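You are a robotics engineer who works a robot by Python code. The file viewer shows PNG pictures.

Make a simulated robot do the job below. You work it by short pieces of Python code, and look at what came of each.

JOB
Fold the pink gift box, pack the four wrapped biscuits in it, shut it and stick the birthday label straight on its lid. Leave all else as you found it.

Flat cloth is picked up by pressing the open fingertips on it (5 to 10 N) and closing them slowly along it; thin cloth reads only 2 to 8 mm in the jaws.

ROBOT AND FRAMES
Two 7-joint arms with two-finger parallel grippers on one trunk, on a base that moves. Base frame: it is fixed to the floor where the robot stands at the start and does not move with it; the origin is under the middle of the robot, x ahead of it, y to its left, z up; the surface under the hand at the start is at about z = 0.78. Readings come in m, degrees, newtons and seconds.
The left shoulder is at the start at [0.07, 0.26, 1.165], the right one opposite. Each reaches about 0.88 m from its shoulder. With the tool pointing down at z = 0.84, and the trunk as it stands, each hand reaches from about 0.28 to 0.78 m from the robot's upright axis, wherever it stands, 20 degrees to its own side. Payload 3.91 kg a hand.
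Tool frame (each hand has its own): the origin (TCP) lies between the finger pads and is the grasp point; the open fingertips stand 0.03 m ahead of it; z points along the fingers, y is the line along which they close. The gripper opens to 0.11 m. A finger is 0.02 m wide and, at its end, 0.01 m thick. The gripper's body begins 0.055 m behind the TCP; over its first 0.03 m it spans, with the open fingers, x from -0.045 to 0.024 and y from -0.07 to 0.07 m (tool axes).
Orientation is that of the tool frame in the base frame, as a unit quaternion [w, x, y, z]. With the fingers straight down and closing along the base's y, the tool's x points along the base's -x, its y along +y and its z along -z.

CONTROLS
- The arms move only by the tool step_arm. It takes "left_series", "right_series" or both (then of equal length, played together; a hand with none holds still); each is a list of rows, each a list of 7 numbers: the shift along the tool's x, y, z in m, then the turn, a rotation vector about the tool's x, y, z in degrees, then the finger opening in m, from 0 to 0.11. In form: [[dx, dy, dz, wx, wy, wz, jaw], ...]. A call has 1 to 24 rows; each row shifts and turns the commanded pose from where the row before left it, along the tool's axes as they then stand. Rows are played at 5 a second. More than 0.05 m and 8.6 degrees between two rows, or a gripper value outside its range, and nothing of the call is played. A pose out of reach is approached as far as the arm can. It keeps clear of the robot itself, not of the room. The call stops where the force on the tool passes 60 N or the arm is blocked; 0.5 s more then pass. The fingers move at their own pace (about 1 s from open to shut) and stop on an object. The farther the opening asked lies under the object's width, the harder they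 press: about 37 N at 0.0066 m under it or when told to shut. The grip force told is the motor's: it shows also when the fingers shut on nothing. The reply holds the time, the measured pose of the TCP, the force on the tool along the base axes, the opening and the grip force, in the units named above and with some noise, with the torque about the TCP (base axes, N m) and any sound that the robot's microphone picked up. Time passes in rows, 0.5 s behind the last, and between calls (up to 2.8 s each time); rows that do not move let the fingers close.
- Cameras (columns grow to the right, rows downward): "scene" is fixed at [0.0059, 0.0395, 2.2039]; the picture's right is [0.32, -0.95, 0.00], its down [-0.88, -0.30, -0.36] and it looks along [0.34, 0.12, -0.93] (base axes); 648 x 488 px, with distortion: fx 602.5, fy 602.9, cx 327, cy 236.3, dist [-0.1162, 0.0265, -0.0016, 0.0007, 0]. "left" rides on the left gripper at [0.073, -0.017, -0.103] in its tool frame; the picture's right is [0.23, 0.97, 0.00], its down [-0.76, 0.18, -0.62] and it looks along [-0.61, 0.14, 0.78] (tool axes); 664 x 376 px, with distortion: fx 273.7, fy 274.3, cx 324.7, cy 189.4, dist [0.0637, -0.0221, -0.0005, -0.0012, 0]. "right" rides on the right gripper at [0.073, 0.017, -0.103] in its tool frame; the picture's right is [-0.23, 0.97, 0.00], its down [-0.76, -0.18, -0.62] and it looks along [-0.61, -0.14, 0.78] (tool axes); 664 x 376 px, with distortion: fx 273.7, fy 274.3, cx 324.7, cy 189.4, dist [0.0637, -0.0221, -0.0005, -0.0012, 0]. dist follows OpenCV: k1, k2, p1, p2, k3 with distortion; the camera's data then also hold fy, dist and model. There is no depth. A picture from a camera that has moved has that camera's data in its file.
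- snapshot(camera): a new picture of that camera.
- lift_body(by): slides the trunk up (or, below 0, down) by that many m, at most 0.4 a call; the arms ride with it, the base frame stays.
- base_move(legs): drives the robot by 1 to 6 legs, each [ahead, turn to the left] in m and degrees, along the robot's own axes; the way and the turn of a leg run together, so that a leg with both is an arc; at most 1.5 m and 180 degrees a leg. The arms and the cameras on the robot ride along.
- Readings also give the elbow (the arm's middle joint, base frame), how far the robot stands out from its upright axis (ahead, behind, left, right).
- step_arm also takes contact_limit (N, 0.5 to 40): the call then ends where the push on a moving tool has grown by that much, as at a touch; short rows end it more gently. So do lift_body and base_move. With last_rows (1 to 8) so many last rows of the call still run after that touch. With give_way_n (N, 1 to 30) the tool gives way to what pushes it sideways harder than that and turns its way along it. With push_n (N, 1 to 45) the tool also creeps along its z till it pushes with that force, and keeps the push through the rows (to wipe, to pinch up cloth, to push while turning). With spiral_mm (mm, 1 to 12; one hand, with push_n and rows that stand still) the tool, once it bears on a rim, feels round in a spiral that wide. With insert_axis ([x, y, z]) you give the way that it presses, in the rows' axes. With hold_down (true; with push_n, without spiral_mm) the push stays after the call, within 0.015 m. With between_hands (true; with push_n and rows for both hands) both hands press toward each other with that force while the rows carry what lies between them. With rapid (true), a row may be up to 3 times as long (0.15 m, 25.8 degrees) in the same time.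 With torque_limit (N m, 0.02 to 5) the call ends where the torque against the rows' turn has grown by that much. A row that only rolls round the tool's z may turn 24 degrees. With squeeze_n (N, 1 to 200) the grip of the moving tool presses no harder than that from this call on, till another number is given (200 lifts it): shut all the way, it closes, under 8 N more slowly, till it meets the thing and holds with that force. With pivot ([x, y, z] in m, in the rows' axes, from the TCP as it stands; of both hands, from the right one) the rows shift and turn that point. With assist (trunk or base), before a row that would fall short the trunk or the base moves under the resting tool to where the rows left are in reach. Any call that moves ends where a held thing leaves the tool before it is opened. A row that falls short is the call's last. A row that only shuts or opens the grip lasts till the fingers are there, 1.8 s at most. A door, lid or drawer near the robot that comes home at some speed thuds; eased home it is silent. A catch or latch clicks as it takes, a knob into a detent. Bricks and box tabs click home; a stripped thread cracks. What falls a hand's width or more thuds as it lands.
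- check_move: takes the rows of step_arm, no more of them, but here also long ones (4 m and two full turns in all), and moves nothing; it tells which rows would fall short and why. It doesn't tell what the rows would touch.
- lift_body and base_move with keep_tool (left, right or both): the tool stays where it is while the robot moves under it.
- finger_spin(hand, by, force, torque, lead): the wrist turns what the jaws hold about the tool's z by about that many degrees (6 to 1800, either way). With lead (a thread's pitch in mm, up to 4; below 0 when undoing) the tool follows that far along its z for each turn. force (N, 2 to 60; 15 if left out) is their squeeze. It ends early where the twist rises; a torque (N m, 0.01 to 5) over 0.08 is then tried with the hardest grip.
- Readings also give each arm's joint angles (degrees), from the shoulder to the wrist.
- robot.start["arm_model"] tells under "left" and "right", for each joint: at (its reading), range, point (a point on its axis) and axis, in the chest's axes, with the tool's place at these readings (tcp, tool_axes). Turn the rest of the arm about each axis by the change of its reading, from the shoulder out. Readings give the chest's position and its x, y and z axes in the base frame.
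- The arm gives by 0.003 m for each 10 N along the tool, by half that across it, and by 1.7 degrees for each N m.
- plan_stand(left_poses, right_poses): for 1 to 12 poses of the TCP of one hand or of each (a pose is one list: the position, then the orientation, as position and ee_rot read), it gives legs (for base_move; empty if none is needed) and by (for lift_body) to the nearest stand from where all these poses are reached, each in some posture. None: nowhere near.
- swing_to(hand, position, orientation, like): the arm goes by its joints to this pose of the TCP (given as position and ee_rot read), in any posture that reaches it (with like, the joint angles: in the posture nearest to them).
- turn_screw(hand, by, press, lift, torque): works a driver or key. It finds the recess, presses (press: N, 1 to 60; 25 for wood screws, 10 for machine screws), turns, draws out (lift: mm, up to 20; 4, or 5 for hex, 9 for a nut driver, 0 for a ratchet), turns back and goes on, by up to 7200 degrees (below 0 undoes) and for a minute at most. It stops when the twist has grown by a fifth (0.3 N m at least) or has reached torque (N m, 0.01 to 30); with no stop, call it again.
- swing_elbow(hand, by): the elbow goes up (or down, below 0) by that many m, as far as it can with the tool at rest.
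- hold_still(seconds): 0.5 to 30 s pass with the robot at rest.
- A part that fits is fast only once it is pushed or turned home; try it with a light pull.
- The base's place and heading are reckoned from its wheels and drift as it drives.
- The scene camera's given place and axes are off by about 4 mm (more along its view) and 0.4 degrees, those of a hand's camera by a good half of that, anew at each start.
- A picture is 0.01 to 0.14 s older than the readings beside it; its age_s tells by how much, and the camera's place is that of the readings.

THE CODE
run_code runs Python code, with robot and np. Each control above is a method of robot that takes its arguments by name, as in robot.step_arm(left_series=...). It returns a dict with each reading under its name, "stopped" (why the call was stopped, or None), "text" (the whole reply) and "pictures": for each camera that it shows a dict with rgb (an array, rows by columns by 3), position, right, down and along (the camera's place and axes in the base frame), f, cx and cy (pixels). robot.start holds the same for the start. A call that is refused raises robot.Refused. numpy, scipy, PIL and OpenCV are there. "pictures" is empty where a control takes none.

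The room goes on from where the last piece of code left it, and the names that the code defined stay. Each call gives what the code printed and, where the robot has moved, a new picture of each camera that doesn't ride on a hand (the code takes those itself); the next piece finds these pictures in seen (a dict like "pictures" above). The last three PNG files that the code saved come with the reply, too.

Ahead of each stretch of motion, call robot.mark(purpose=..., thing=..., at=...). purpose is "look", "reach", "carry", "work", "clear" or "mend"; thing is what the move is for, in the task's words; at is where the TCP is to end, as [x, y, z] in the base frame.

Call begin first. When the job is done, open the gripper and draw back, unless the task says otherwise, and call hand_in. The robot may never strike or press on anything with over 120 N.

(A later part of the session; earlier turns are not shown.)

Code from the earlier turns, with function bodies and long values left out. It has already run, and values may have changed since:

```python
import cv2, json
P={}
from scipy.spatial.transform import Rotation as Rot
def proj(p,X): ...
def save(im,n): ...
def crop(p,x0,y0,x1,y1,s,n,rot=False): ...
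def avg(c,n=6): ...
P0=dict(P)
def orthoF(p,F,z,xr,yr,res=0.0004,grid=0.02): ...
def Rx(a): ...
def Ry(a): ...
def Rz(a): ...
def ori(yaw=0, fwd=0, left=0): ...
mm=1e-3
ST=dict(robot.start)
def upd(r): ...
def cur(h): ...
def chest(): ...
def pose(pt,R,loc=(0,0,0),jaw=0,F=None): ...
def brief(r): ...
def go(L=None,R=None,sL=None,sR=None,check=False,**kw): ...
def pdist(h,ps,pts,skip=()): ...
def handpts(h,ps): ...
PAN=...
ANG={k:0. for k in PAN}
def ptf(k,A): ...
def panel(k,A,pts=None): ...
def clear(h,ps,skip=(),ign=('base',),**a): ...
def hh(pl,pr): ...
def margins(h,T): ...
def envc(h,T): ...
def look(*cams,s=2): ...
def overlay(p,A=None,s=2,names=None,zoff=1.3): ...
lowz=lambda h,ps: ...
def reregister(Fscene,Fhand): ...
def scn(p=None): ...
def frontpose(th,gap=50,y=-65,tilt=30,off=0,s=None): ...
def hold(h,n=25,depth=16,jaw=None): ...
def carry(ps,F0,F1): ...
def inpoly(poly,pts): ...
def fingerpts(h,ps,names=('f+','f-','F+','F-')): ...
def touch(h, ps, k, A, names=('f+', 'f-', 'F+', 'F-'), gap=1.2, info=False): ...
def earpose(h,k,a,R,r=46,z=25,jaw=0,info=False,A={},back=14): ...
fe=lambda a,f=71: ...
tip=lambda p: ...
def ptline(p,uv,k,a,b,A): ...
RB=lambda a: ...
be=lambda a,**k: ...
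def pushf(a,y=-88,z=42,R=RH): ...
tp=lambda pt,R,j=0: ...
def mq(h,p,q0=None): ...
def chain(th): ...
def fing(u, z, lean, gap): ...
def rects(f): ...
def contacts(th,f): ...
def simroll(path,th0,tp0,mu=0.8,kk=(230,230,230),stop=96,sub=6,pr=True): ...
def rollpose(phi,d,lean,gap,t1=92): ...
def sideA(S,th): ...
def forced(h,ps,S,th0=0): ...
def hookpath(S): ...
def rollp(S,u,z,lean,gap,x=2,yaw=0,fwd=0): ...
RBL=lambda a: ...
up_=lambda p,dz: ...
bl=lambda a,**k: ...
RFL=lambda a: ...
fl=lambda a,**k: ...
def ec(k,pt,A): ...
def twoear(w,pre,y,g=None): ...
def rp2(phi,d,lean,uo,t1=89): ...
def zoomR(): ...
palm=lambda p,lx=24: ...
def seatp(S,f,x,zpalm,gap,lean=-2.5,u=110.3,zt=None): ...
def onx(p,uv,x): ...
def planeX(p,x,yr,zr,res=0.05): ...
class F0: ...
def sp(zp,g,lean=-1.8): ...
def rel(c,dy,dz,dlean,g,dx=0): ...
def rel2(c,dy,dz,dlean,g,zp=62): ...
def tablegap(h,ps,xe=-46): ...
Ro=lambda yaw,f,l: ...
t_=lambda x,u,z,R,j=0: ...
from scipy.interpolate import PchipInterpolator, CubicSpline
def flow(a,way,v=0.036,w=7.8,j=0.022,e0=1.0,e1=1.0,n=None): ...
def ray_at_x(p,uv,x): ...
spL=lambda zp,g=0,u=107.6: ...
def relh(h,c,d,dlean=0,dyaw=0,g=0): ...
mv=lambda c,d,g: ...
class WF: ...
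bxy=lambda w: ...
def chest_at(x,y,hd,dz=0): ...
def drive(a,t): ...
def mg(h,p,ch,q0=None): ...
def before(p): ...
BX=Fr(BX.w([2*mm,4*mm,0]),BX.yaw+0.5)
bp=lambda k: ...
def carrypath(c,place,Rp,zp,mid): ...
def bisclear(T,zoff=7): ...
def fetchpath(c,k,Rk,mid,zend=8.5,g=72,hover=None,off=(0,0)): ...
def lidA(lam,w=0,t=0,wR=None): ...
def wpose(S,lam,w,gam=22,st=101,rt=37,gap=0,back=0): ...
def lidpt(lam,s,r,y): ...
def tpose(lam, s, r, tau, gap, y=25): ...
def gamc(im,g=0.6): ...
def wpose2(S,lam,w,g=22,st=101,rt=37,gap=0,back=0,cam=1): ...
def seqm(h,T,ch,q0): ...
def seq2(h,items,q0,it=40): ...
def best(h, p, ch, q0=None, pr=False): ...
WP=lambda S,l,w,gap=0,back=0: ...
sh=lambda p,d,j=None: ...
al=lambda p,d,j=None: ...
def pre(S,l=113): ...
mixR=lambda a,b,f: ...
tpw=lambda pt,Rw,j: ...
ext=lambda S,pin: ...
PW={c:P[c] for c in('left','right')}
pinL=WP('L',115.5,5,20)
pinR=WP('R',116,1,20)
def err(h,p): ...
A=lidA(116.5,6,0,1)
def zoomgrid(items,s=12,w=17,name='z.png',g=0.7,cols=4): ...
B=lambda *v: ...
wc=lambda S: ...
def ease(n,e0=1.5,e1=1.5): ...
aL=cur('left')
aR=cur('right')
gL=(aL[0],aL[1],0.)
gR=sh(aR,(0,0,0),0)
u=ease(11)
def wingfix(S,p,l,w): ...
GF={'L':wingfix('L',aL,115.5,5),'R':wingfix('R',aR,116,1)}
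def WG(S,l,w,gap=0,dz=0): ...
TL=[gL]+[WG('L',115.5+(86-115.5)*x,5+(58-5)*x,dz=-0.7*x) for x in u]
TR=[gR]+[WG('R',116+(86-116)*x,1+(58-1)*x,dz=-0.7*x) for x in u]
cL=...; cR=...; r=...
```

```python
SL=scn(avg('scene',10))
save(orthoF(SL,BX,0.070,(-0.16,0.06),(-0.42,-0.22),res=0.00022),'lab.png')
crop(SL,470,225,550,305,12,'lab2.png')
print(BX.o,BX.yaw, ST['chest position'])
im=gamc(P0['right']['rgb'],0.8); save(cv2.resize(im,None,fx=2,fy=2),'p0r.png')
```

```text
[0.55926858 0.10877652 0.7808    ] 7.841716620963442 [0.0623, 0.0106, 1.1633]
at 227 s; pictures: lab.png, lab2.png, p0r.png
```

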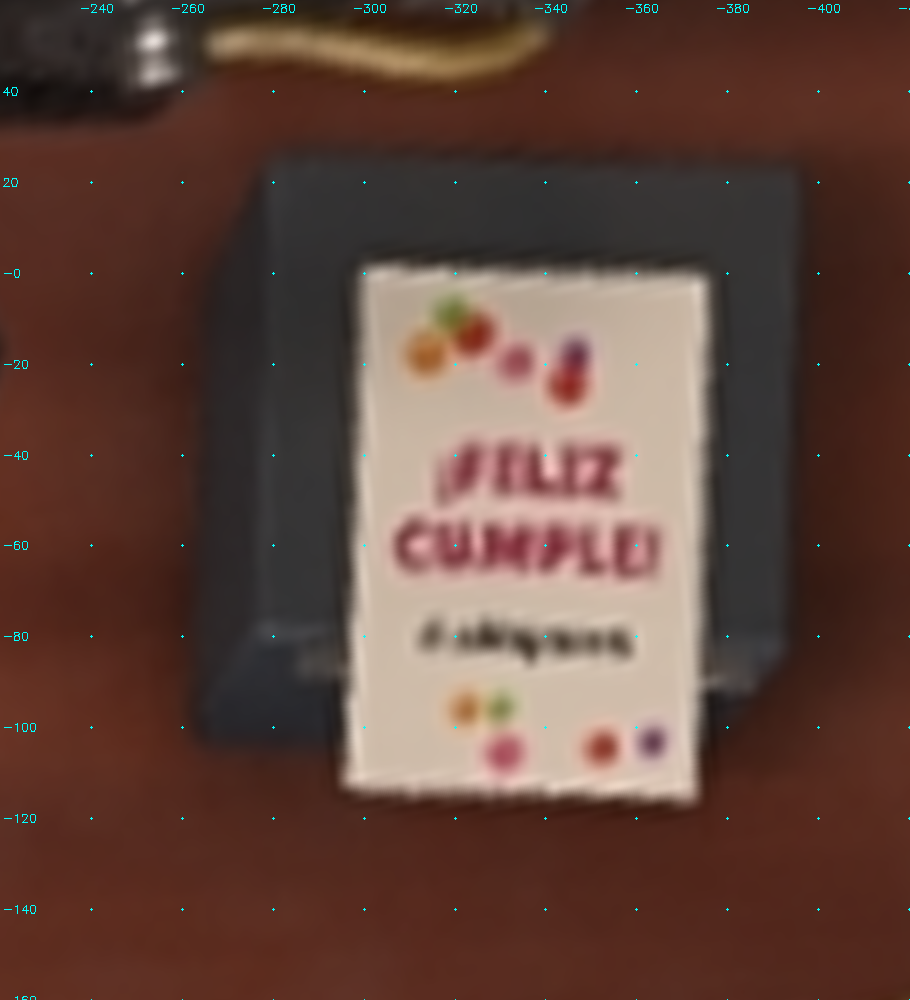

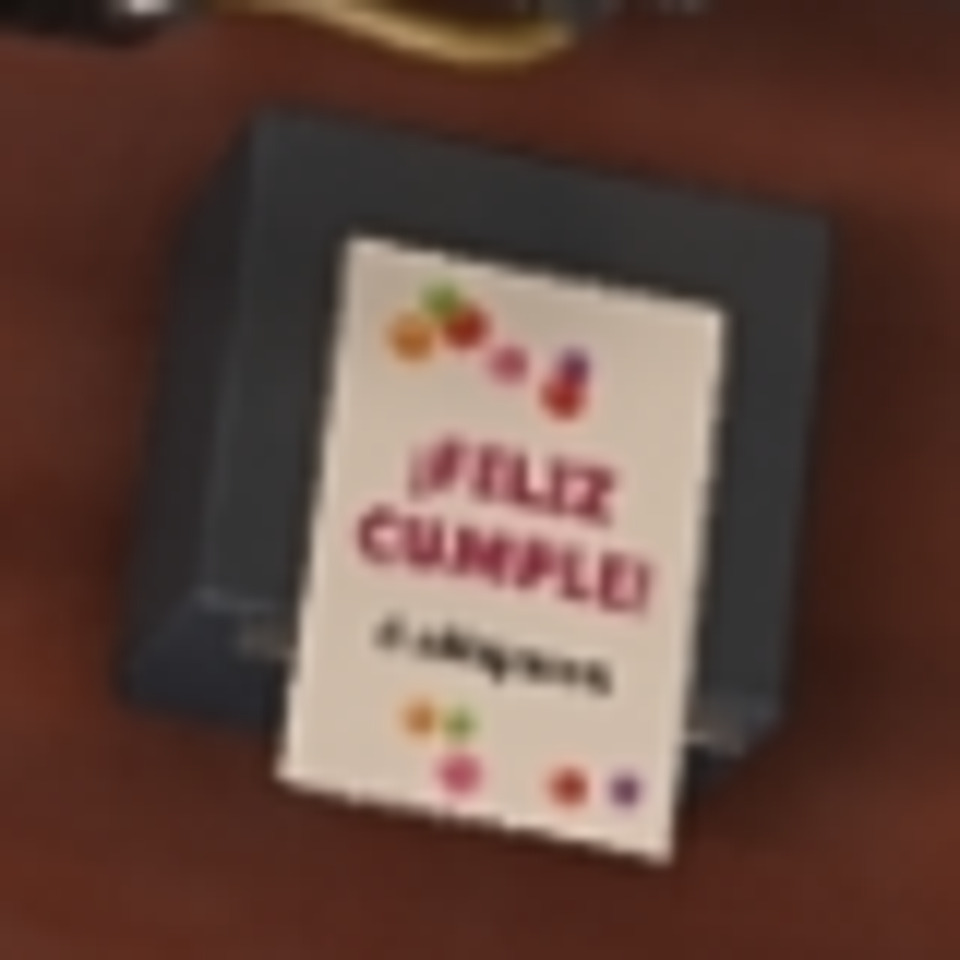

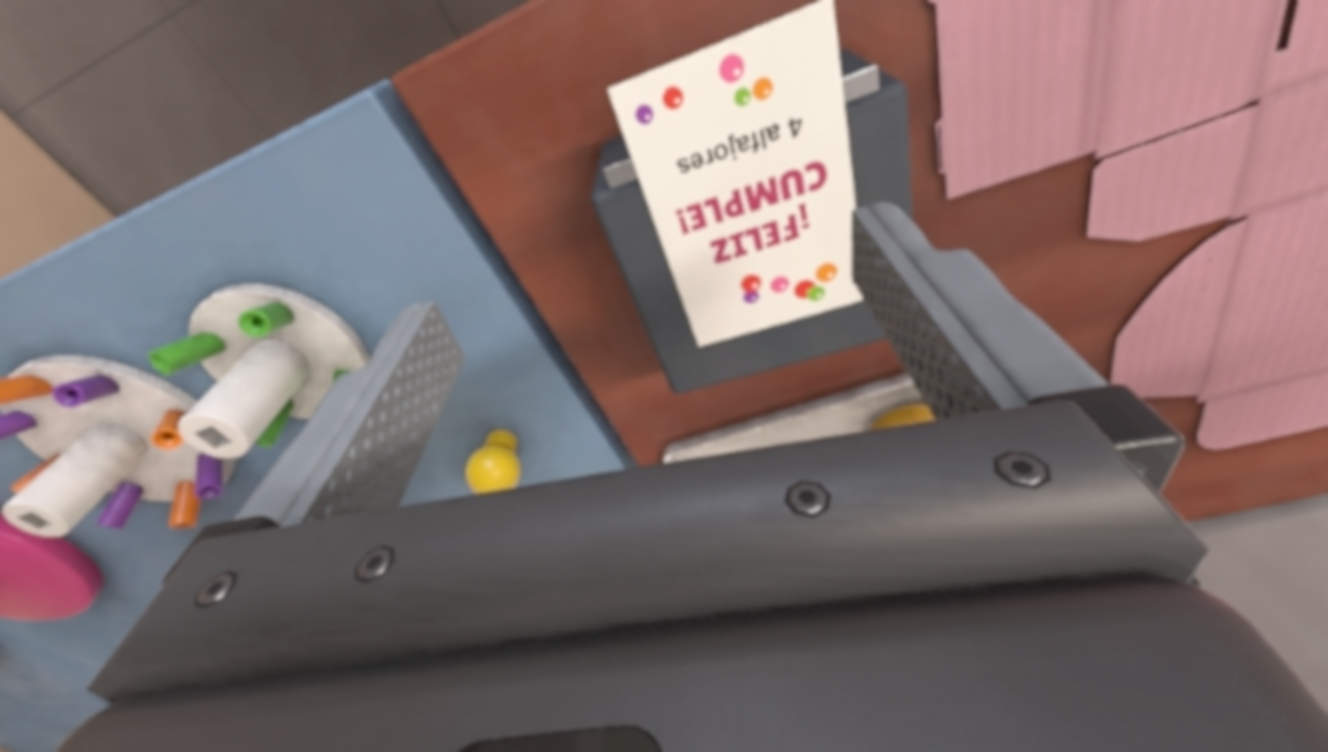

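```python
for b,dz in((0.19,0),(0.205,0),(0.19,0.04),(0.205,0.04),(0.22,0)):
    ch=chest_at(*drive(-b,0),dz)
    lab=[best('right',tp(pt,ori(90,t,0),0),ch)[0] for pt,t in(((-97,-335,75),90),((-140,-335,110),90),((-35,-20,78),85),((-80,-20,95),85))]
    tk=[best('right',tp(pt,Rz(ps_)@ori(90,t,0),30),ch)[0] for pt,t,ps_ in(((-77,35,165),22,20),((-85,35,120),22,20),((-57,35,95),58,20),((-62,35,72),65,20))]
    lf=[best('left',tp(pt,Rz(-ps_)@ori(-90,t,0),0),ch)[0] for pt,t,ps_ in(((50,-20,66),35,30),((50,-20,66),50,30),((0,-20,66),30,30))]
    w=[best(h,WG(S,l,w_),ch,[100,30,-105,95,-65,5,140])[0] for h,S in(('left','L'),('right','R')) for l,w_ in((74,85),(64,93),(50,98),(33,98))]
    a=[best('left',tp((x,115,66),Rx(-l)@ori(-90,0,0),90),ch)[0] for x,l in((0,8),(-8,12))]
    print(b,dz,'label',lab,'tuck',tk,'left',lf,'wings',w,'hold',a)
```

```text
0.19 0 label [32, 20, 20, -14] tuck [17, 17, 33, 35] left [27, 37, 29] wings [23, 28, 37, 9, 17, 26, 32, 19] hold [15, 21]
0.205 0 label [34, 22, 19, -12] tuck [17, 17, 33, 35] left [25, 35, 28] wings [25, 31, 41, 10, 21, 29, 35, 19] hold [1, 13]
0.19 0.04 label [38, 26, 16, 14] tuck [17, 17, 34, 34] left [27, 36, 29] wings [26, 36, 41, 6, 21, 33, 36, 13] hold [12, 22]
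0.205 0.04 label [41, 28, 14, 17] tuck [17, 17, 34, 34] left [24, 34, 27] wings [28, 38, 43, 17, 23, 34, 38, 13] hold [-1, 10]
0.22 0 label [37, 25, 18, 18] tuck [16, 16, 33, 35] left [22, 33, 26] wings [27, 33, 42, 21, 23, 30, 37, 18] hold [-9, 1]
at 227 s; pictures: none, as the robot has not moved
```

```python
bL,bR=cur('left'),cur('right')
robot.mark(purpose='work',thing="make room to lower the lid, hands staying on its wings",at=[float(v) for v in bR[0]])
r=upd(robot.base_move(legs=[[-0.2,0]],keep_tool='both')); brief(r)
print(ST['robot x, y, heading'],ST['chest position'])
err('left',bL); err('right',bR)
look('left','right')
for c in('left','right'): save(overlay(P[c],lidA(86,58),names=['lid','wingL','wingR','back','topL','topR','front'],zoff=0),c+'.png')
```

```text
t 232.1 stopped None
  left tcp [ 25.5 129.7 185.3] F [-0.2 -0.6  2.6] T [ 0.12  0.11 -0.03] gap 0.0017 grip 37.0 q [ 100   18 -104   65  -57    3  106]
  right tcp [  25.  -125.6  181.9] F [-0.2 -0.4  0.3] T [-0.02 -0.13  0.11] gap 0.002 grip 37.1 q [  98   14 -102   64  -59    0  111]
[-0.1379, -0.0188, 9.0] [-0.1367, -0.0184, 1.1631]
left err [0.  1.6 1.8] [ 0.  -0.  -0.1]
right err [ 0.5  2.5 -1.3] [-0.2  0.2 -0.1]
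at 232 s; pictures: scene, left.png, right.png
```

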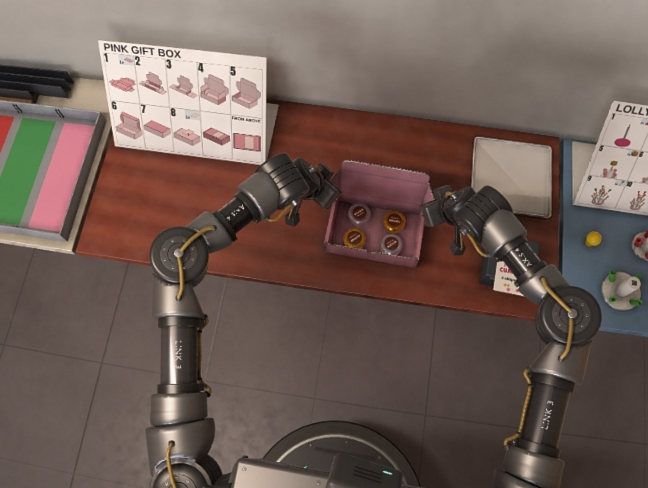

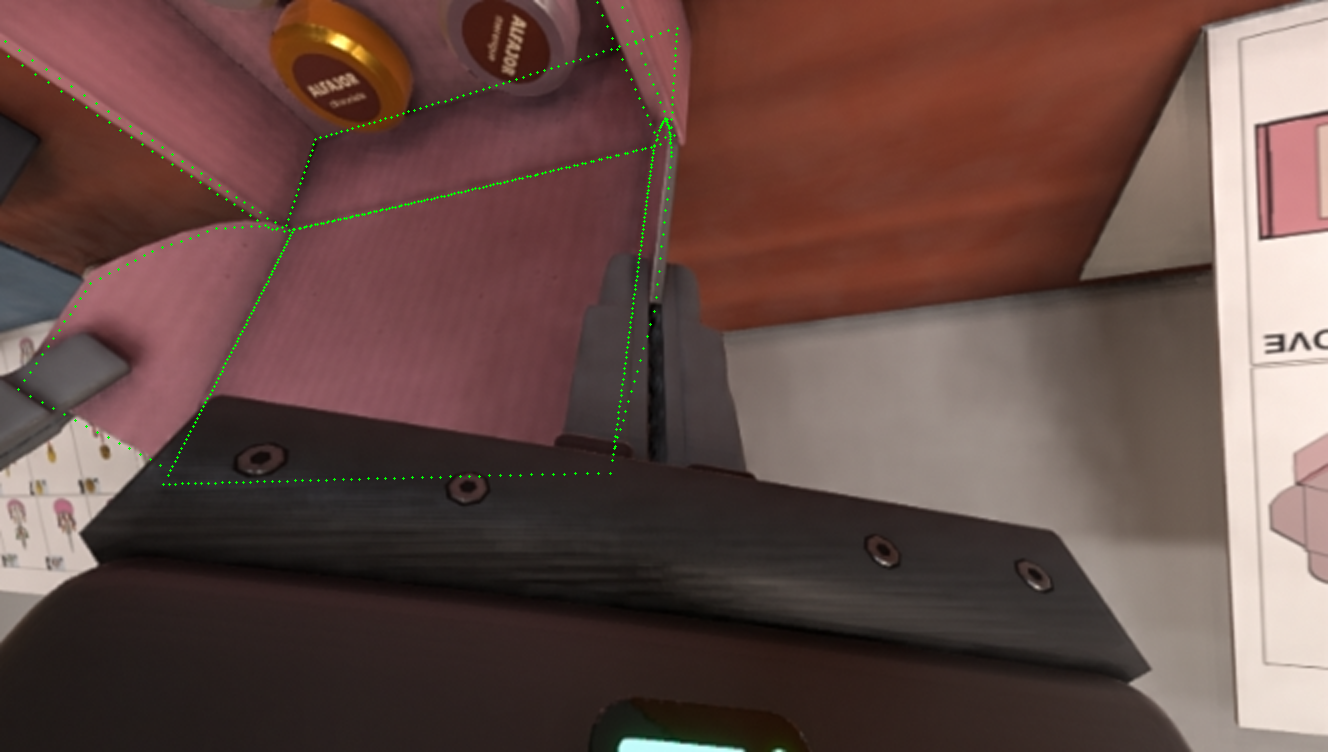

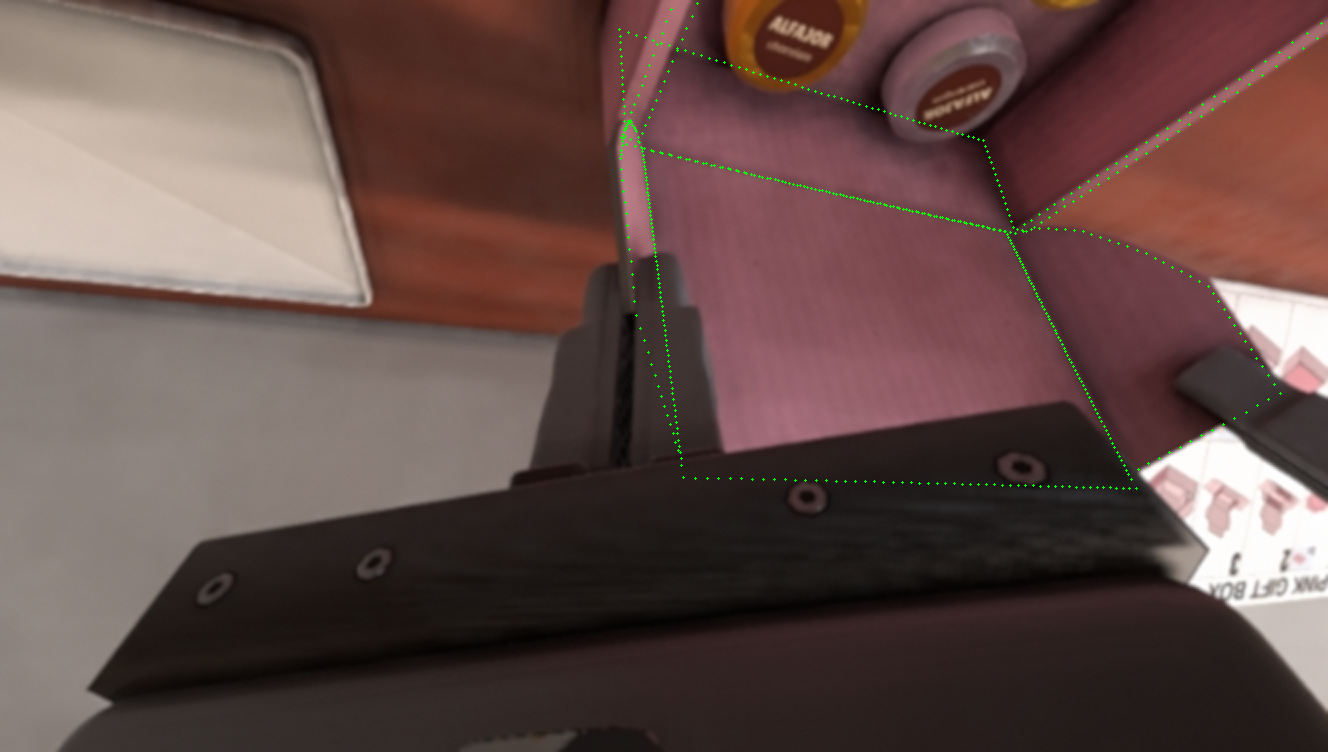

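```python
x0,y0,h0=ST['robot x, y, heading']; C0=chest()
KL=np.array([86,80,73,64,52,42,33.]); KW=np.array([58,76,90,96,98,97,94.])
sarc=np.r_[0,np.cumsum(np.hypot(np.diff(KL),np.diff(KW)))]
u=ease(14)*sarc[-1]
fl,fw=PchipInterpolator(sarc,KL),PchipInterpolator(sarc,KW)
TL=[WG('L',float(fl(x)),float(fw(x)),dz=-0.7) for x in u]; TR=[WG('R',float(fl(x)),float(fw(x)),dz=-0.7) for x in u]
print([(round(float(fl(x))),round(float(fw(x)))) for x in u])
print([hh(a,b) for a,b in zip(TL[::3]+TL[-1:],TR[::3]+TR[-1:])], lowz('left',TL[-1]))
print(clear('left',TL[-1],ign=('base','wingL'),**lidA(33,94)))
r=go(TL,TR,sL=cL,sR=cR,check=True)
```

```text
[(85, 60), (84, 65), (82, 71), (80, 77), (77, 83), (74, 88), (70, 93), (65, 96), (59, 97), (53, 98), (46, 98), (40, 97), (35, 95), (33, 94)]
[(np.float64(121.9), 'body'), (np.float64(91.3), 'body'), (np.float64(64.1), 'body'), (np.float64(43.4), 'body'), (np.float64(55.5), 'body'), (np.float64(58.8), 'body')] 8.6
[(11.0, 'f+', 'inL'), (11.1, 'f+', 'topL')]
left_series 14 (np.float64(0.0142), np.float64(6.4))
right_series 14 (np.float64(0.014), np.float64(6.4))
every row is in reach
at 232 s; pictures: scene
```

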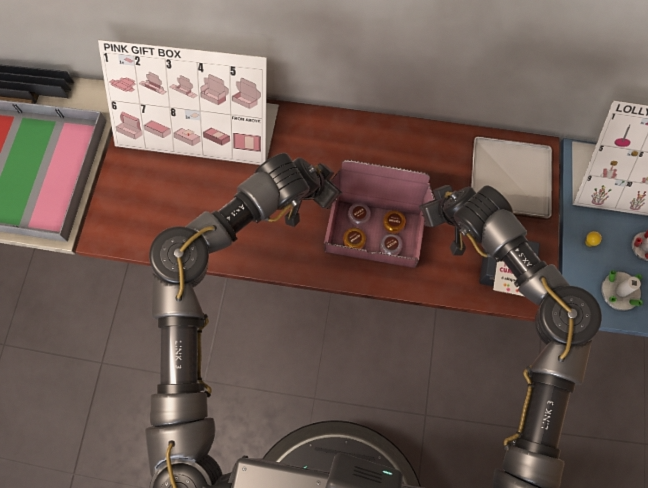

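```python
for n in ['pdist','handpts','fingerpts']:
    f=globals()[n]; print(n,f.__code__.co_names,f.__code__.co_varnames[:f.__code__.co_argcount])
for l in(36,35,34,33):
    pts=BX.l(handpts('left',WG('L',l,94)))*1000; i=pts[:,2].argmin(); m=pts[:,0]>-165
    print(l,pts[i].round(0),pts[m][pts[m][:,2].argmin()].round(0))
p=WG('L',33,94); loc=(handpts('left',p)-p[0])@p[1]*1000
m=loc[:,0]>46; print(loc[m].min(0),loc[m].max(0)); print(loc.min(0),loc.max(0))
SL2=scn(avg('scene',6)); save(orthoF(SL2,BX,0.0,(-0.22,0.12),(-0.2,0.2),res=0.0004),'o.png')
```

```text
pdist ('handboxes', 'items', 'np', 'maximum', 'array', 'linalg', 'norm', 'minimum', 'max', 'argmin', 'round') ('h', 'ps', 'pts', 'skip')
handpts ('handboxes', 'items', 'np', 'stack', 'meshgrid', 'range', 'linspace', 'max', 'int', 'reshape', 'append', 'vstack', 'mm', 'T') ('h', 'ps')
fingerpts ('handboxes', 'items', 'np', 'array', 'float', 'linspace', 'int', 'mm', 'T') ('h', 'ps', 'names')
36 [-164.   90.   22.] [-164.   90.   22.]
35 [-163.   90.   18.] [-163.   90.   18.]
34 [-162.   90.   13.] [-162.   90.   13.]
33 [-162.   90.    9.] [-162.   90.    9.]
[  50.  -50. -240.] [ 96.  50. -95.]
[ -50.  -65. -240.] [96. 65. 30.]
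at 232 s; pictures: o.png
```

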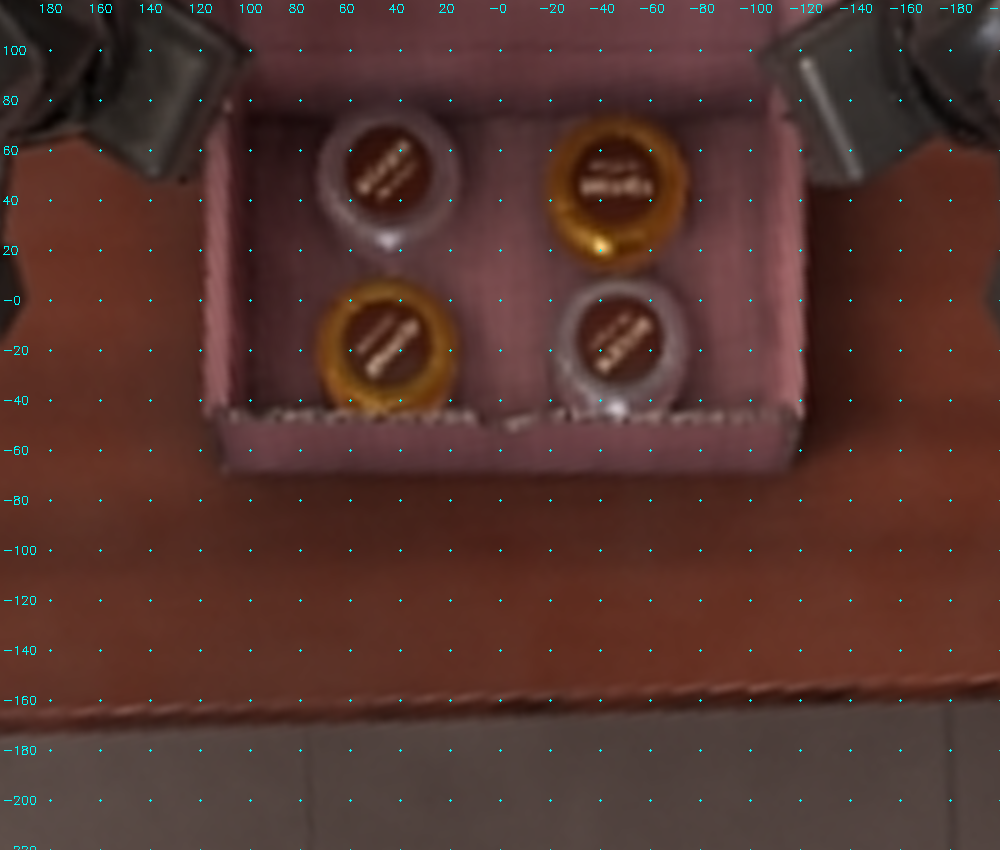

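```python
KL=np.array([86,80,73,64,52,42,34.]); KW=np.array([58,76,90,96,98,97,95.])
sarc=np.r_[0,np.cumsum(np.hypot(np.diff(KL),np.diff(KW)))]
u=ease(14)*sarc[-1]
fl,fw=PchipInterpolator(sarc,KL),PchipInterpolator(sarc,KW)
TL=[WG('L',float(fl(x)),float(fw(x)),dz=-0.7) for x in u]; TR=[WG('R',float(fl(x)),float(fw(x)),dz=-0.7) for x in u]
robot.mark(purpose='work',thing="lower the lid with its wings going inside the box",at=[float(v) for v in TR[-1][0]])
r=go(TL,TR,sL=cL,sR=cR); cL,cR=TL[-1],TR[-1]
err('left',cL); err('right',cR)
look('left','right')
for c in('left','right'):
    p=dict(P[c]); p['rgb']=gamc(p['rgb'],0.7); save(overlay(p,lidA(34,95),names=['lid','wingL','wingR','topL','topR','front'],zoff=0),c+'.png')
```

```text
t 235.3 stopped None
left joints allow a turn about the tool's z of: [360.0, -50.0] | right joints allow a turn about the tool's z of: [180.0, -360.0]
  left tcp [-53.5  99.3  93.2] F [-0.6 -1.4  0.9] T [ 0.1   0.12 -0.1 ] gap 0.0017 grip 36.8 q [  92    9 -141   99  -15  -85  159]
  right tcp [-51.  -97.2  93.9] F [2.1 1.1 0.9] T [-0.18 -0.04  0.02] gap 0.002 grip 37.2 q [  85    6 -125   94  -38  -88  168]
left err [0.4 1.  0.7] [ 0.2 -0.2 -0.3]
right err [1.2 1.  2.5] [-0.3 -0.2  0.2]
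at 235 s; pictures: scene, left.png, right.png
```

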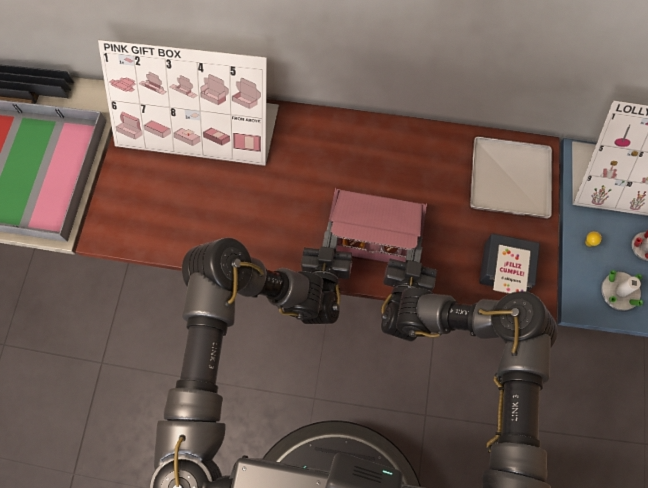

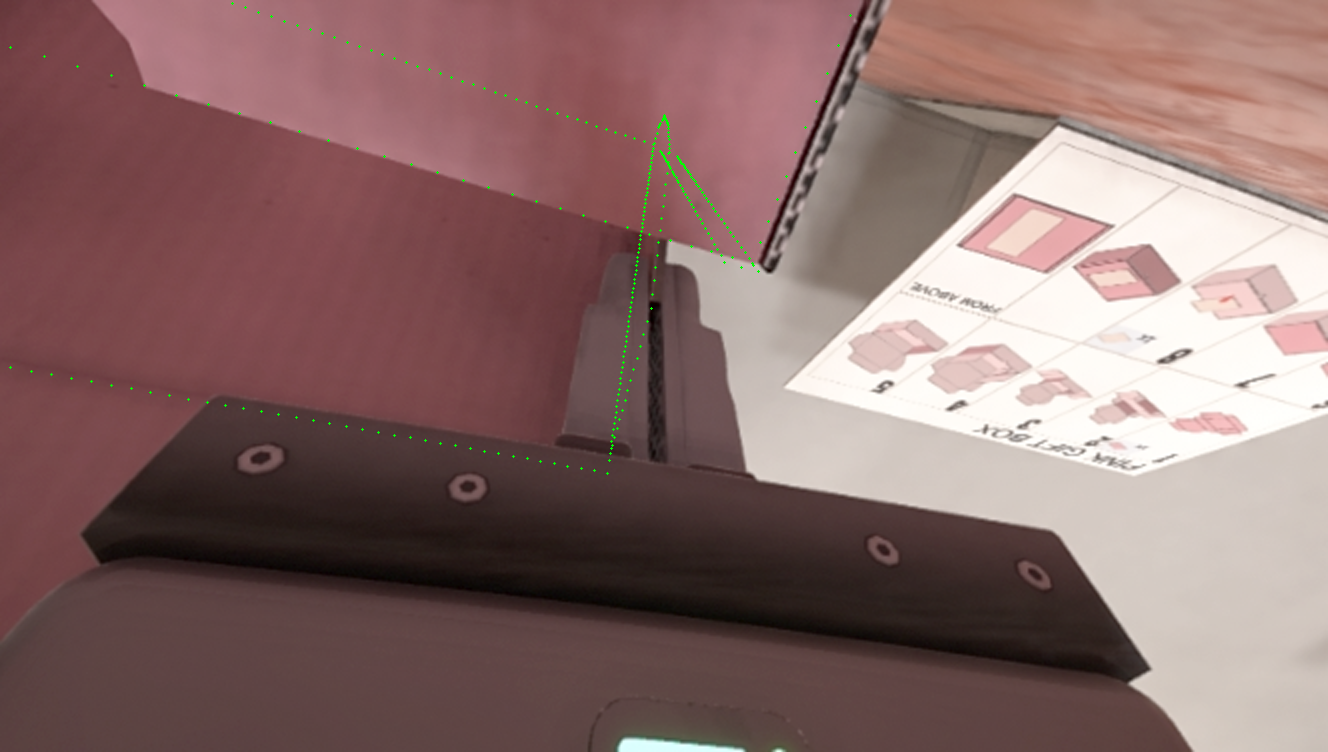

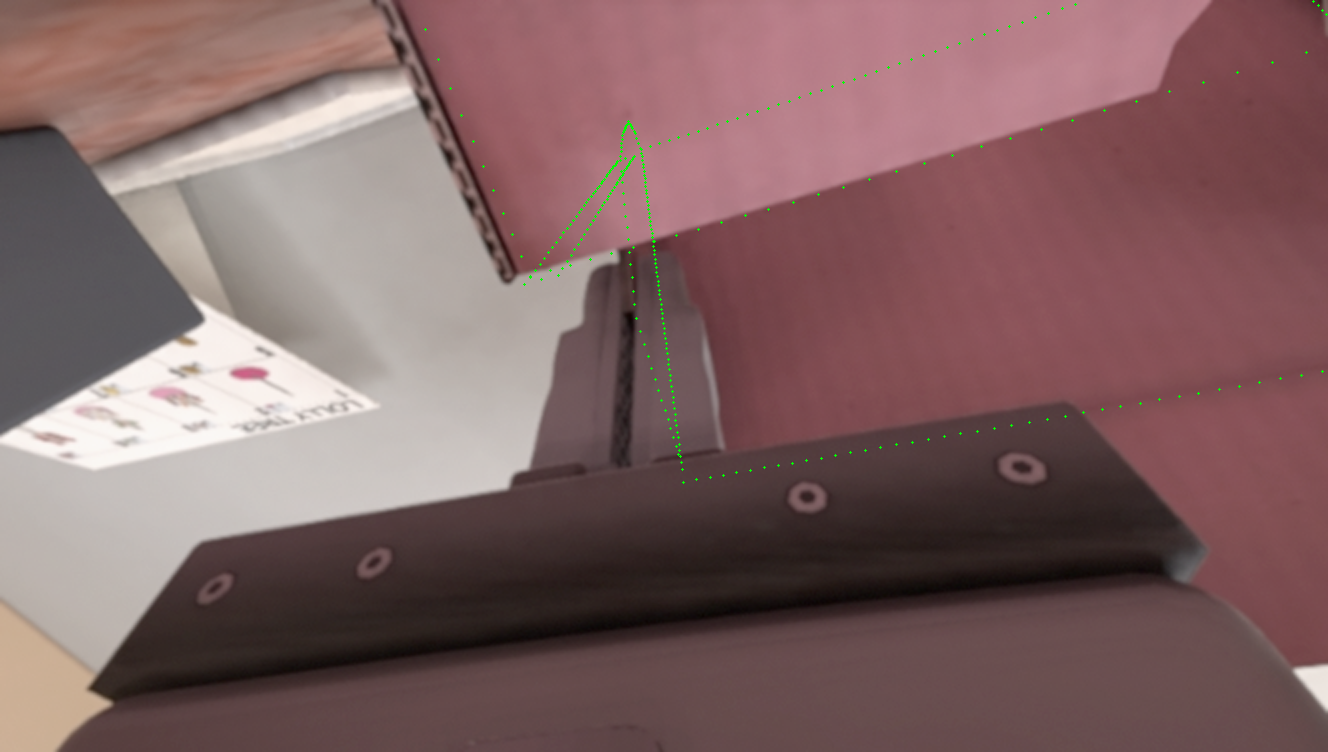

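```python
def tk(lam,t,tau,gap=38,y=20,rp=37,psi=14,off=0):
    A=lidA(lam,90,t); Rk,tt=ptf('tuck',dict(ANG,**A))
    n=np.array([np.sin(np.radians(32)),0,np.cos(np.radians(32))])
    R=Rot.from_rotvec(n*np.radians(psi)).as_matrix()@ori(90,tau,0)
    p=pose(Rk@np.array([273+rp,y,-1.2])+tt,R,[0,gap/2,30],gap)
    p=touch('right',p,'tuck',A,names=('f+',),gap=1.2+off)
    return p
def fclear(p,A,k,names):
    R,t=ptf(k,dict(ANG,**A)); l=(BX.l(fingerpts('right',p,names))*1000-t)@R; m=inpoly(PAN[k][3],l[:,:2])
    return None if not m.any() else round(float(-l[m][:,2].max()-1.2),1)
for lam,t,tau in((34,0,24),(34,20,27),(34,40,32),(34,55,37),(34,70,42),(32,85,48),(30,100,54),(28,108,58),(24,108,62),(19,106,66)):
    p=tk(lam,t,tau); A=lidA(lam,90,t)
    print(lam,t,tau,tip(p),'far finger to lid',fclear(p,A,'lid',('f-','F-')),'tuck',fclear(p,A,'tuck',('f-','F-')),'hh',hh(cL,p),'front',pdist('right',p,panel('front',ANG))[:2],best('right',p,chest())[0],lowz('right',p))
for t in(55,60,65,70,75): print(t,pdist('left',cL,panel('tuck',dict(ANG,**lidA(34,95,t))))[:2])
for c in('left','right'):
    p=dict(P[c]); p['rgb']=gamc(p['rgb'],0.7); save(overlay(p,lidA(34,95),names=['lid','tuck'],zoff=1.3)[300:],c+'.png')
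```

```text
34 0 24 [-49.  23. 177.] far finger to lid None tuck 39.8 hh (np.float64(28.5), 'body') front (np.float64(101.2), 'f+') 21 164.2
34 20 27 [-58.  22. 167.] far finger to lid None tuck 31.1 hh (np.float64(16.2), 'body') front (np.float64(89.9), 'f+') 22 152.3
34 40 32 [-62.  22. 154.] far finger to lid None tuck 21.0 hh (np.float64(10.0), 'body') front (np.float64(76.1), 'f+') 24 137.8
34 55 37 [-62.  22. 145.] far finger to lid None tuck 15.3 hh (np.float64(10.2), 'body') front (np.float64(64.6), 'f+') 25 126.4
34 70 42 [-59.  21. 136.] far finger to lid None tuck 9.8 hh (np.float64(8.5), 'body') front (np.float64(53.2), 'f+') 25 115.6
32 85 48 [-55.  21. 124.] far finger to lid -0.3 tuck None hh (np.float64(-1.6), 'body') front (np.float64(38.8), 'f+') 27 101.7
30 100 54 [-50.  20. 115.] far finger to lid -0.5 tuck -10.4 hh (np.float64(-11.2), 'body') front (np.float64(28.3), 'f+') 31 90.8
28 108 58 [-47.  20. 109.] far finger to lid 0.3 tuck -14.2 hh (np.float64(-12.2), 'body') front (np.float64(23.0), 'f+') 34 84.0
24 108 62 [-50.  20. 100.] far finger to lid 0.1 tuck -14.3 hh (np.float64(-13.8), 'body') front (np.float64(14.0), 'f+') 35 74.4
19 106 66 [-54.  19.  89.] far finger to lid -0.4 tuck -13.8 hh (np.float64(-14.2), 'body') front (np.float64(2.3), 'f+') 35 60.4
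55 (np.float64(8.5), 'body')
60 (np.float64(6.9), 'F-')
65 (np.float64(3.1), 'F-')
70 (np.float64(0.2), 'F-')
75 (np.float64(-2.1), 'F-')
at 235 s; pictures: left.png, right.png
```

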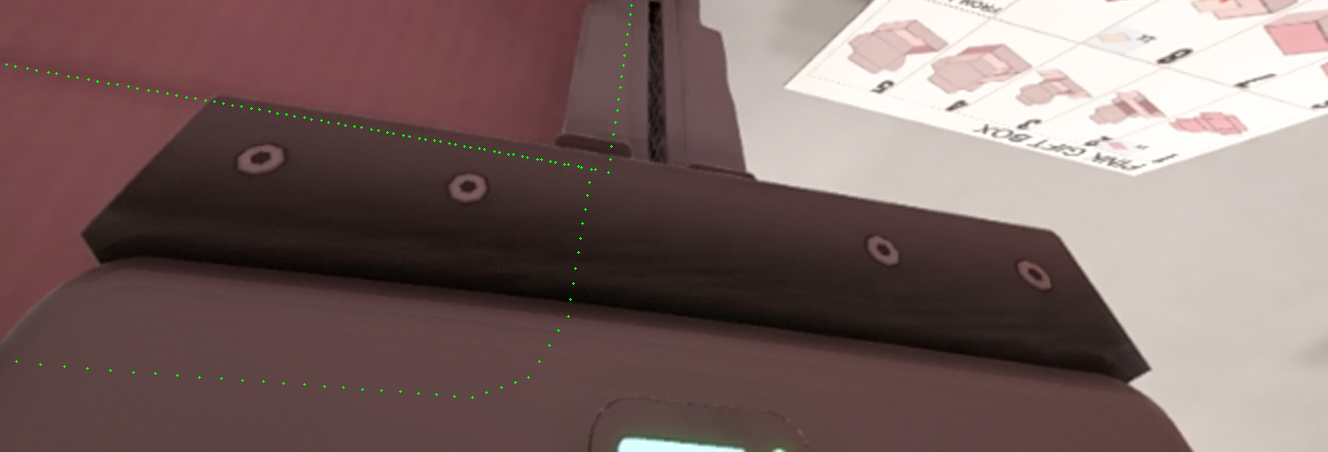

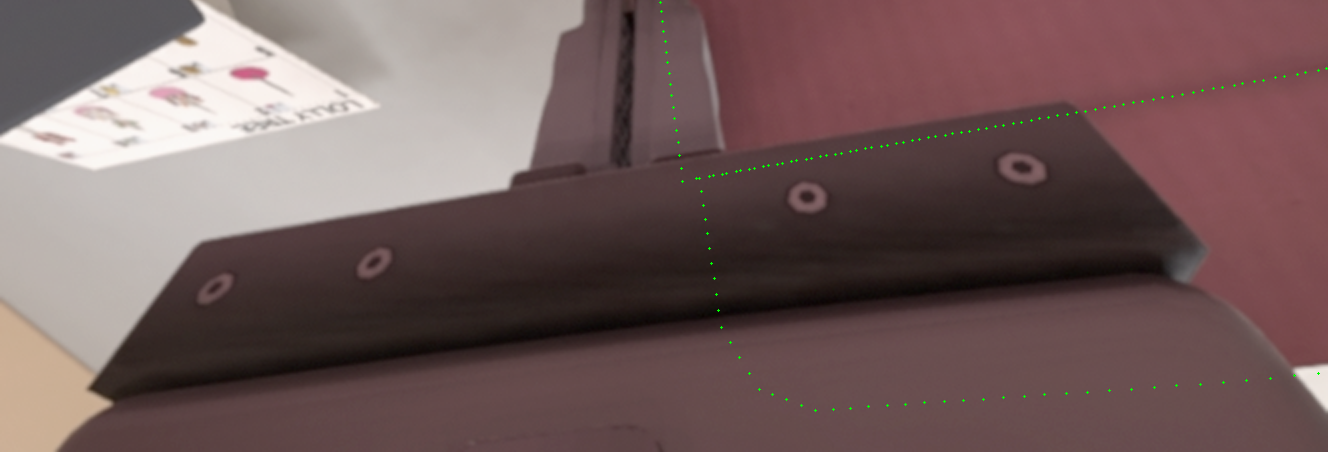

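```python
TK=lambda lam,t,tau,**k: tk(lam,t,tau,**dict(dict(y=8,psi=18),**k))
p0=TK(34,0,24,off=5)
o1=(cR[0],cR[1],0.016)
R0,R1=cR[1],p0[1]; print('rot',np.degrees(Rot.from_matrix(R0.T@R1).magnitude()), tip(o1), tip(p0))
way=[tpw((-56,-108,96),mixR(R0,R1,0.02),18),tpw((-88,-128,118),mixR(R0,R1,0.16),22),tpw((-108,-130,165),mixR(R0,R1,0.40),28),tpw((-92,-90,208),mixR(R0,R1,0.64),34),tpw((-62,-28,205),mixR(R0,R1,0.88),38),p0]
TR=[o1]+flow(o1,way,w=8.0,v=0.04,e0=1.2,e1=1.2)
A=lidA(34,95,0,89)
for i,p in enumerate(TR): print(i,tip(p),clear('right',p,**A),hh(cL,p)[0],lowz('right',p))
print(envc('right',TR),margins('right',TR))
r=go(None,TR,sR=cR,check=True)
```

```text
rot 110.47875324764601 [-23. -99.  87.] [-46.  11. 181.]
0 [-23. -99.  87.] [(2.7, 'f-', 'wingR'), (10.8, 'f-', 'sideR')] 54.9 12.3
1 [ -40. -103.   91.] [(7.5, 'f+', 'wingR'), (15.4, 'f-', 'sideR')] 60.9 16.9
2 [ -66. -114.  101.] [(19.8, 'f+', 'wingR'), (26.3, 'f+', 'topR')] 78.4 30.0
3 [ -83. -125.  112.] [(39.8, 'f+', 'sideR'), (40.4, 'f+', 'wingR')] 97.2 44.3
4 [ -92. -129.  124.] [(40.5, 'f+', 'tuck'), (54.7, 'f+', 'lid')] 105.7 61.8
5 [-100. -130.  138.] [(38.4, 'f+', 'tuck'), (62.9, 'f+', 'lid')] 114.5 82.7
6 [-106. -130.  153.] [(36.8, 'f+', 'tuck'), (71.6, 'f+', 'lid')] 124.4 106.0
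7 [-108. -130.  166.] [(36.7, 'f+', 'tuck'), (77.9, 'f-', 'lid')] 134.1 130.1
8 [-106. -124.  182.] [(34.9, 'f+', 'tuck'), (80.6, 'f-', 'lid')] 137.0 157.8
9 [-100. -110.  198.] [(34.3, 'f+', 'tuck'), (81.1, 'f-', 'lid')] 128.5 179.4
10 [-94. -94. 207.] [(30.9, 'f+', 'tuck'), (81.3, 'f-', 'lid')] 118.2 188.4
11 [-87. -79. 208.] [(24.0, 'f+', 'tuck'), (78.2, 'f-', 'lid')] 106.4 189.0
12 [-78. -62. 207.] [(19.5, 'f+', 'tuck'), (74.4, 'f+', 'lid')] 93.1 188.9
13 [-69. -42. 206.] [(15.4, 'f+', 'tuck'), (67.9, 'f+', 'lid')] 79.1 188.7
14 [-59. -22. 203.] [(15.0, 'f+', 'tuck'), (61.0, 'f+', 'lid')] 64.9 187.4
15 [-50.   1. 189.] [(10.0, 'f+', 'tuck'), (45.0, 'f+', 'lid')] 45.0 174.8
16 [-46.  11. 181.] [(6.3, 'f+', 'tuck'), (36.7, 'f+', 'lid')] 37.5 167.9
(108.7, 'disp', 3) ([18, 18, 17, 15, 12, 3, -16, -13, 0, 18, 25, 30, 36, 34, 33, 27, 24], array([ 109.,    2., -112.,   77.,  -54.,    4.,   67.]))
right_series 17 (np.float64(0.0309), np.float64(7.8))
right hand would fall short: row 7 (row 7: joint 3, 7 at its end (1 is at the shoulder); short by 0.008 m and 4.0 degrees; another posture of the arm reaches the last pose; with assist the robot looks for a place from which the rows are in reach)
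at 235 s; pictures: scene
```

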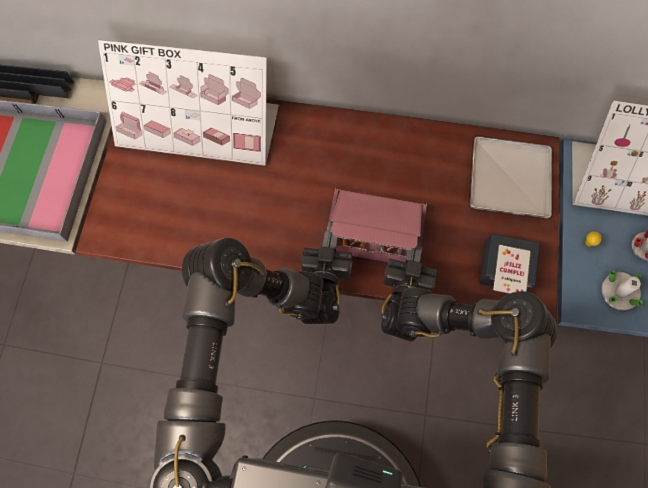

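```python
def O(rho,tau,psi=0,left=0): return Rz(psi)@ori(rho,tau,left)
print(np.degrees(Rot.from_matrix((BX.R.T@R0).T@O(0,81)).as_rotvec()).round(1),np.degrees(Rot.from_matrix((BX.R.T@R1).T@O(90,24,0,15)).as_rotvec()).round(1))
way=[tpw((-54,-108,95),R0,18),tp((-72,-126,112),O(20,78,3),22),tp((-72,-134,150),O(48,68,6),28),tp((-62,-122,190),O(70,52,8,3),32),tp((-54,-72,206),O(84,37,6,8),36),tpw((-49,-18,200),mixR(BX.R@O(84,37,6,8),R1,0.75),38),p0]
TR=[o1]+flow(o1,way,w=8.0,v=0.04,e0=1.2,e1=1.2)
for i,p in enumerate(TR): print(i,tip(p),clear('right',p,**A),hh(cL,p)[0],lowz('right',p))
print(envc('right',TR),margins('right',TR))
FOLD=[TK(34,t,np.interp(t,[0,20,40,55,70],[24,27,32,37,42]),off=-1.2*min(1,t/15)) for t in 67*ease(7,1,1.5)]
r=go(None,TR+FOLD[1::2]+FOLD[-1:],sR=cR,check=True)
```

```text
[-2.1 -0.1 -4.5] [ 2.   1.2 16. ]
0 [-23. -99.  87.] [(2.7, 'f-', 'wingR'), (10.8, 'f-', 'sideR')] 54.9 12.3
1 [ -41. -104.   91.] [(6.8, 'f+', 'wingR'), (15.4, 'f-', 'sideR')] 60.0 16.6
2 [ -59. -112.   98.] [(11.5, 'f+', 'wingR'), (23.6, 'f+', 'topR')] 71.9 24.2
3 [ -66. -118.  103.] [(20.0, 'f+', 'wingR'), (26.5, 'f+', 'topR')] 81.3 27.5
4 [ -71. -123.  107.] [(25.9, 'f+', 'wingR'), (29.0, 'f+', 'sideR')] 83.8 32.1
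5 [ -72. -126.  113.] [(30.1, 'f+', 'wingR'), (32.5, 'f+', 'sideR')] 86.0 40.5
6 [ -72. -129.  121.] [(33.3, 'f+', 'wingR'), (36.6, 'f+', 'tuck')] 89.0 55.5
7 [ -72. -132.  130.] [(32.7, 'f+', 'tuck'), (36.7, 'f+', 'wingR')] 92.6 73.9
8 [ -72. -133.  141.] [(28.7, 'f+', 'tuck'), (37.4, 'f+', 'lid')] 96.4 94.9
9 [ -72. -134.  151.] [(24.8, 'f+', 'tuck'), (38.8, 'f+', 'lid')] 100.3 117.9
10 [ -70. -133.  163.] [(19.3, 'f+', 'tuck'), (40.8, 'f+', 'lid')] 105.8 141.1
11 [ -66. -129.  176.] [(13.7, 'f+', 'tuck'), (43.8, 'f+', 'lid')] 111.0 154.0
12 [ -63. -124.  187.] [(13.8, 'f+', 'tuck'), (48.4, 'f+', 'lid')] 115.6 165.8
13 [ -60. -112.  197.] [(14.3, 'f+', 'tuck'), (53.3, 'f+', 'lid')] 117.7 176.2
14 [-56. -87. 204.] [(16.9, 'f+', 'tuck'), (57.5, 'f+', 'lid')] 112.7 185.7
15 [-53. -61. 206.] [(20.3, 'f+', 'tuck'), (58.7, 'f+', 'lid')] 97.3 188.7
16 [-50. -33. 203.] [(20.0, 'f+', 'tuck'), (56.2, 'f+', 'lid')] 75.5 187.2
17 [-48.  -3. 192.] [(14.2, 'f+', 'tuck'), (46.5, 'f+', 'lid')] 50.6 178.2
18 [-46.  11. 181.] [(6.3, 'f+', 'tuck'), (36.7, 'f+', 'lid')] 37.5 167.9
(108.3, 'disp', 4) ([18, 18, 19, 21, 22, 24, 27, 28, 27, 26, 10, 18, 10, 6, 5, 4, 2, 0, 0], array([  49.,  -22.,  -12.,   82.,   -2., -109.,  -77.]))
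right_series 23 (np.float64(0.0316), np.float64(7.63))
every row is in reach
at 235 s; pictures: scene
```

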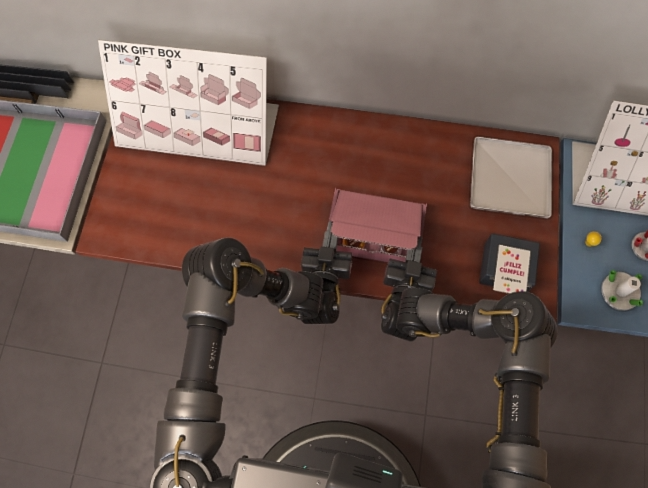

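```python
robot.mark(purpose='reach',thing="the lid's tuck flap",at=[float(v) for v in p0[0]])
r=go(None,TR,sR=cR); cR=TR[-1]
err('left',cL); err('right',cR)
look('left','right')
for c in('left','right'):
    p=dict(P[c]); p['rgb']=gamc(p['rgb'],0.7); save(overlay(p,lidA(34,95,0,89),names=['lid','tuck','wingR','topL','topR','front'],zoff=0),c+'.png')
```

```text
t 240.2 stopped None
right joints allow a turn about the tool's z of: [120.0, -260.0]
  left tcp [-53.   99.3  93.4] F [-0.1  0.8  1. ] T [0.05 0.02 0.02] gap 0.0017 grip 37.1 q [  92    9 -141   99  -15  -85  159]
  right tcp [-58.2   6.4 208.5] F [-0.1  0.  -0.1] T [-0.02  0.01  0.03] gap 0.0379 grip 0.0 q [100   3 -96  74 -67  -5  59]
left err [0.9 1.2 0.8] [ 0.2 -0.  -0.1]
right err [-0.8  2.9  0.4] [ 0.1 -0.2  0.1]
at 240 s; pictures: scene, left.png, right.png
```

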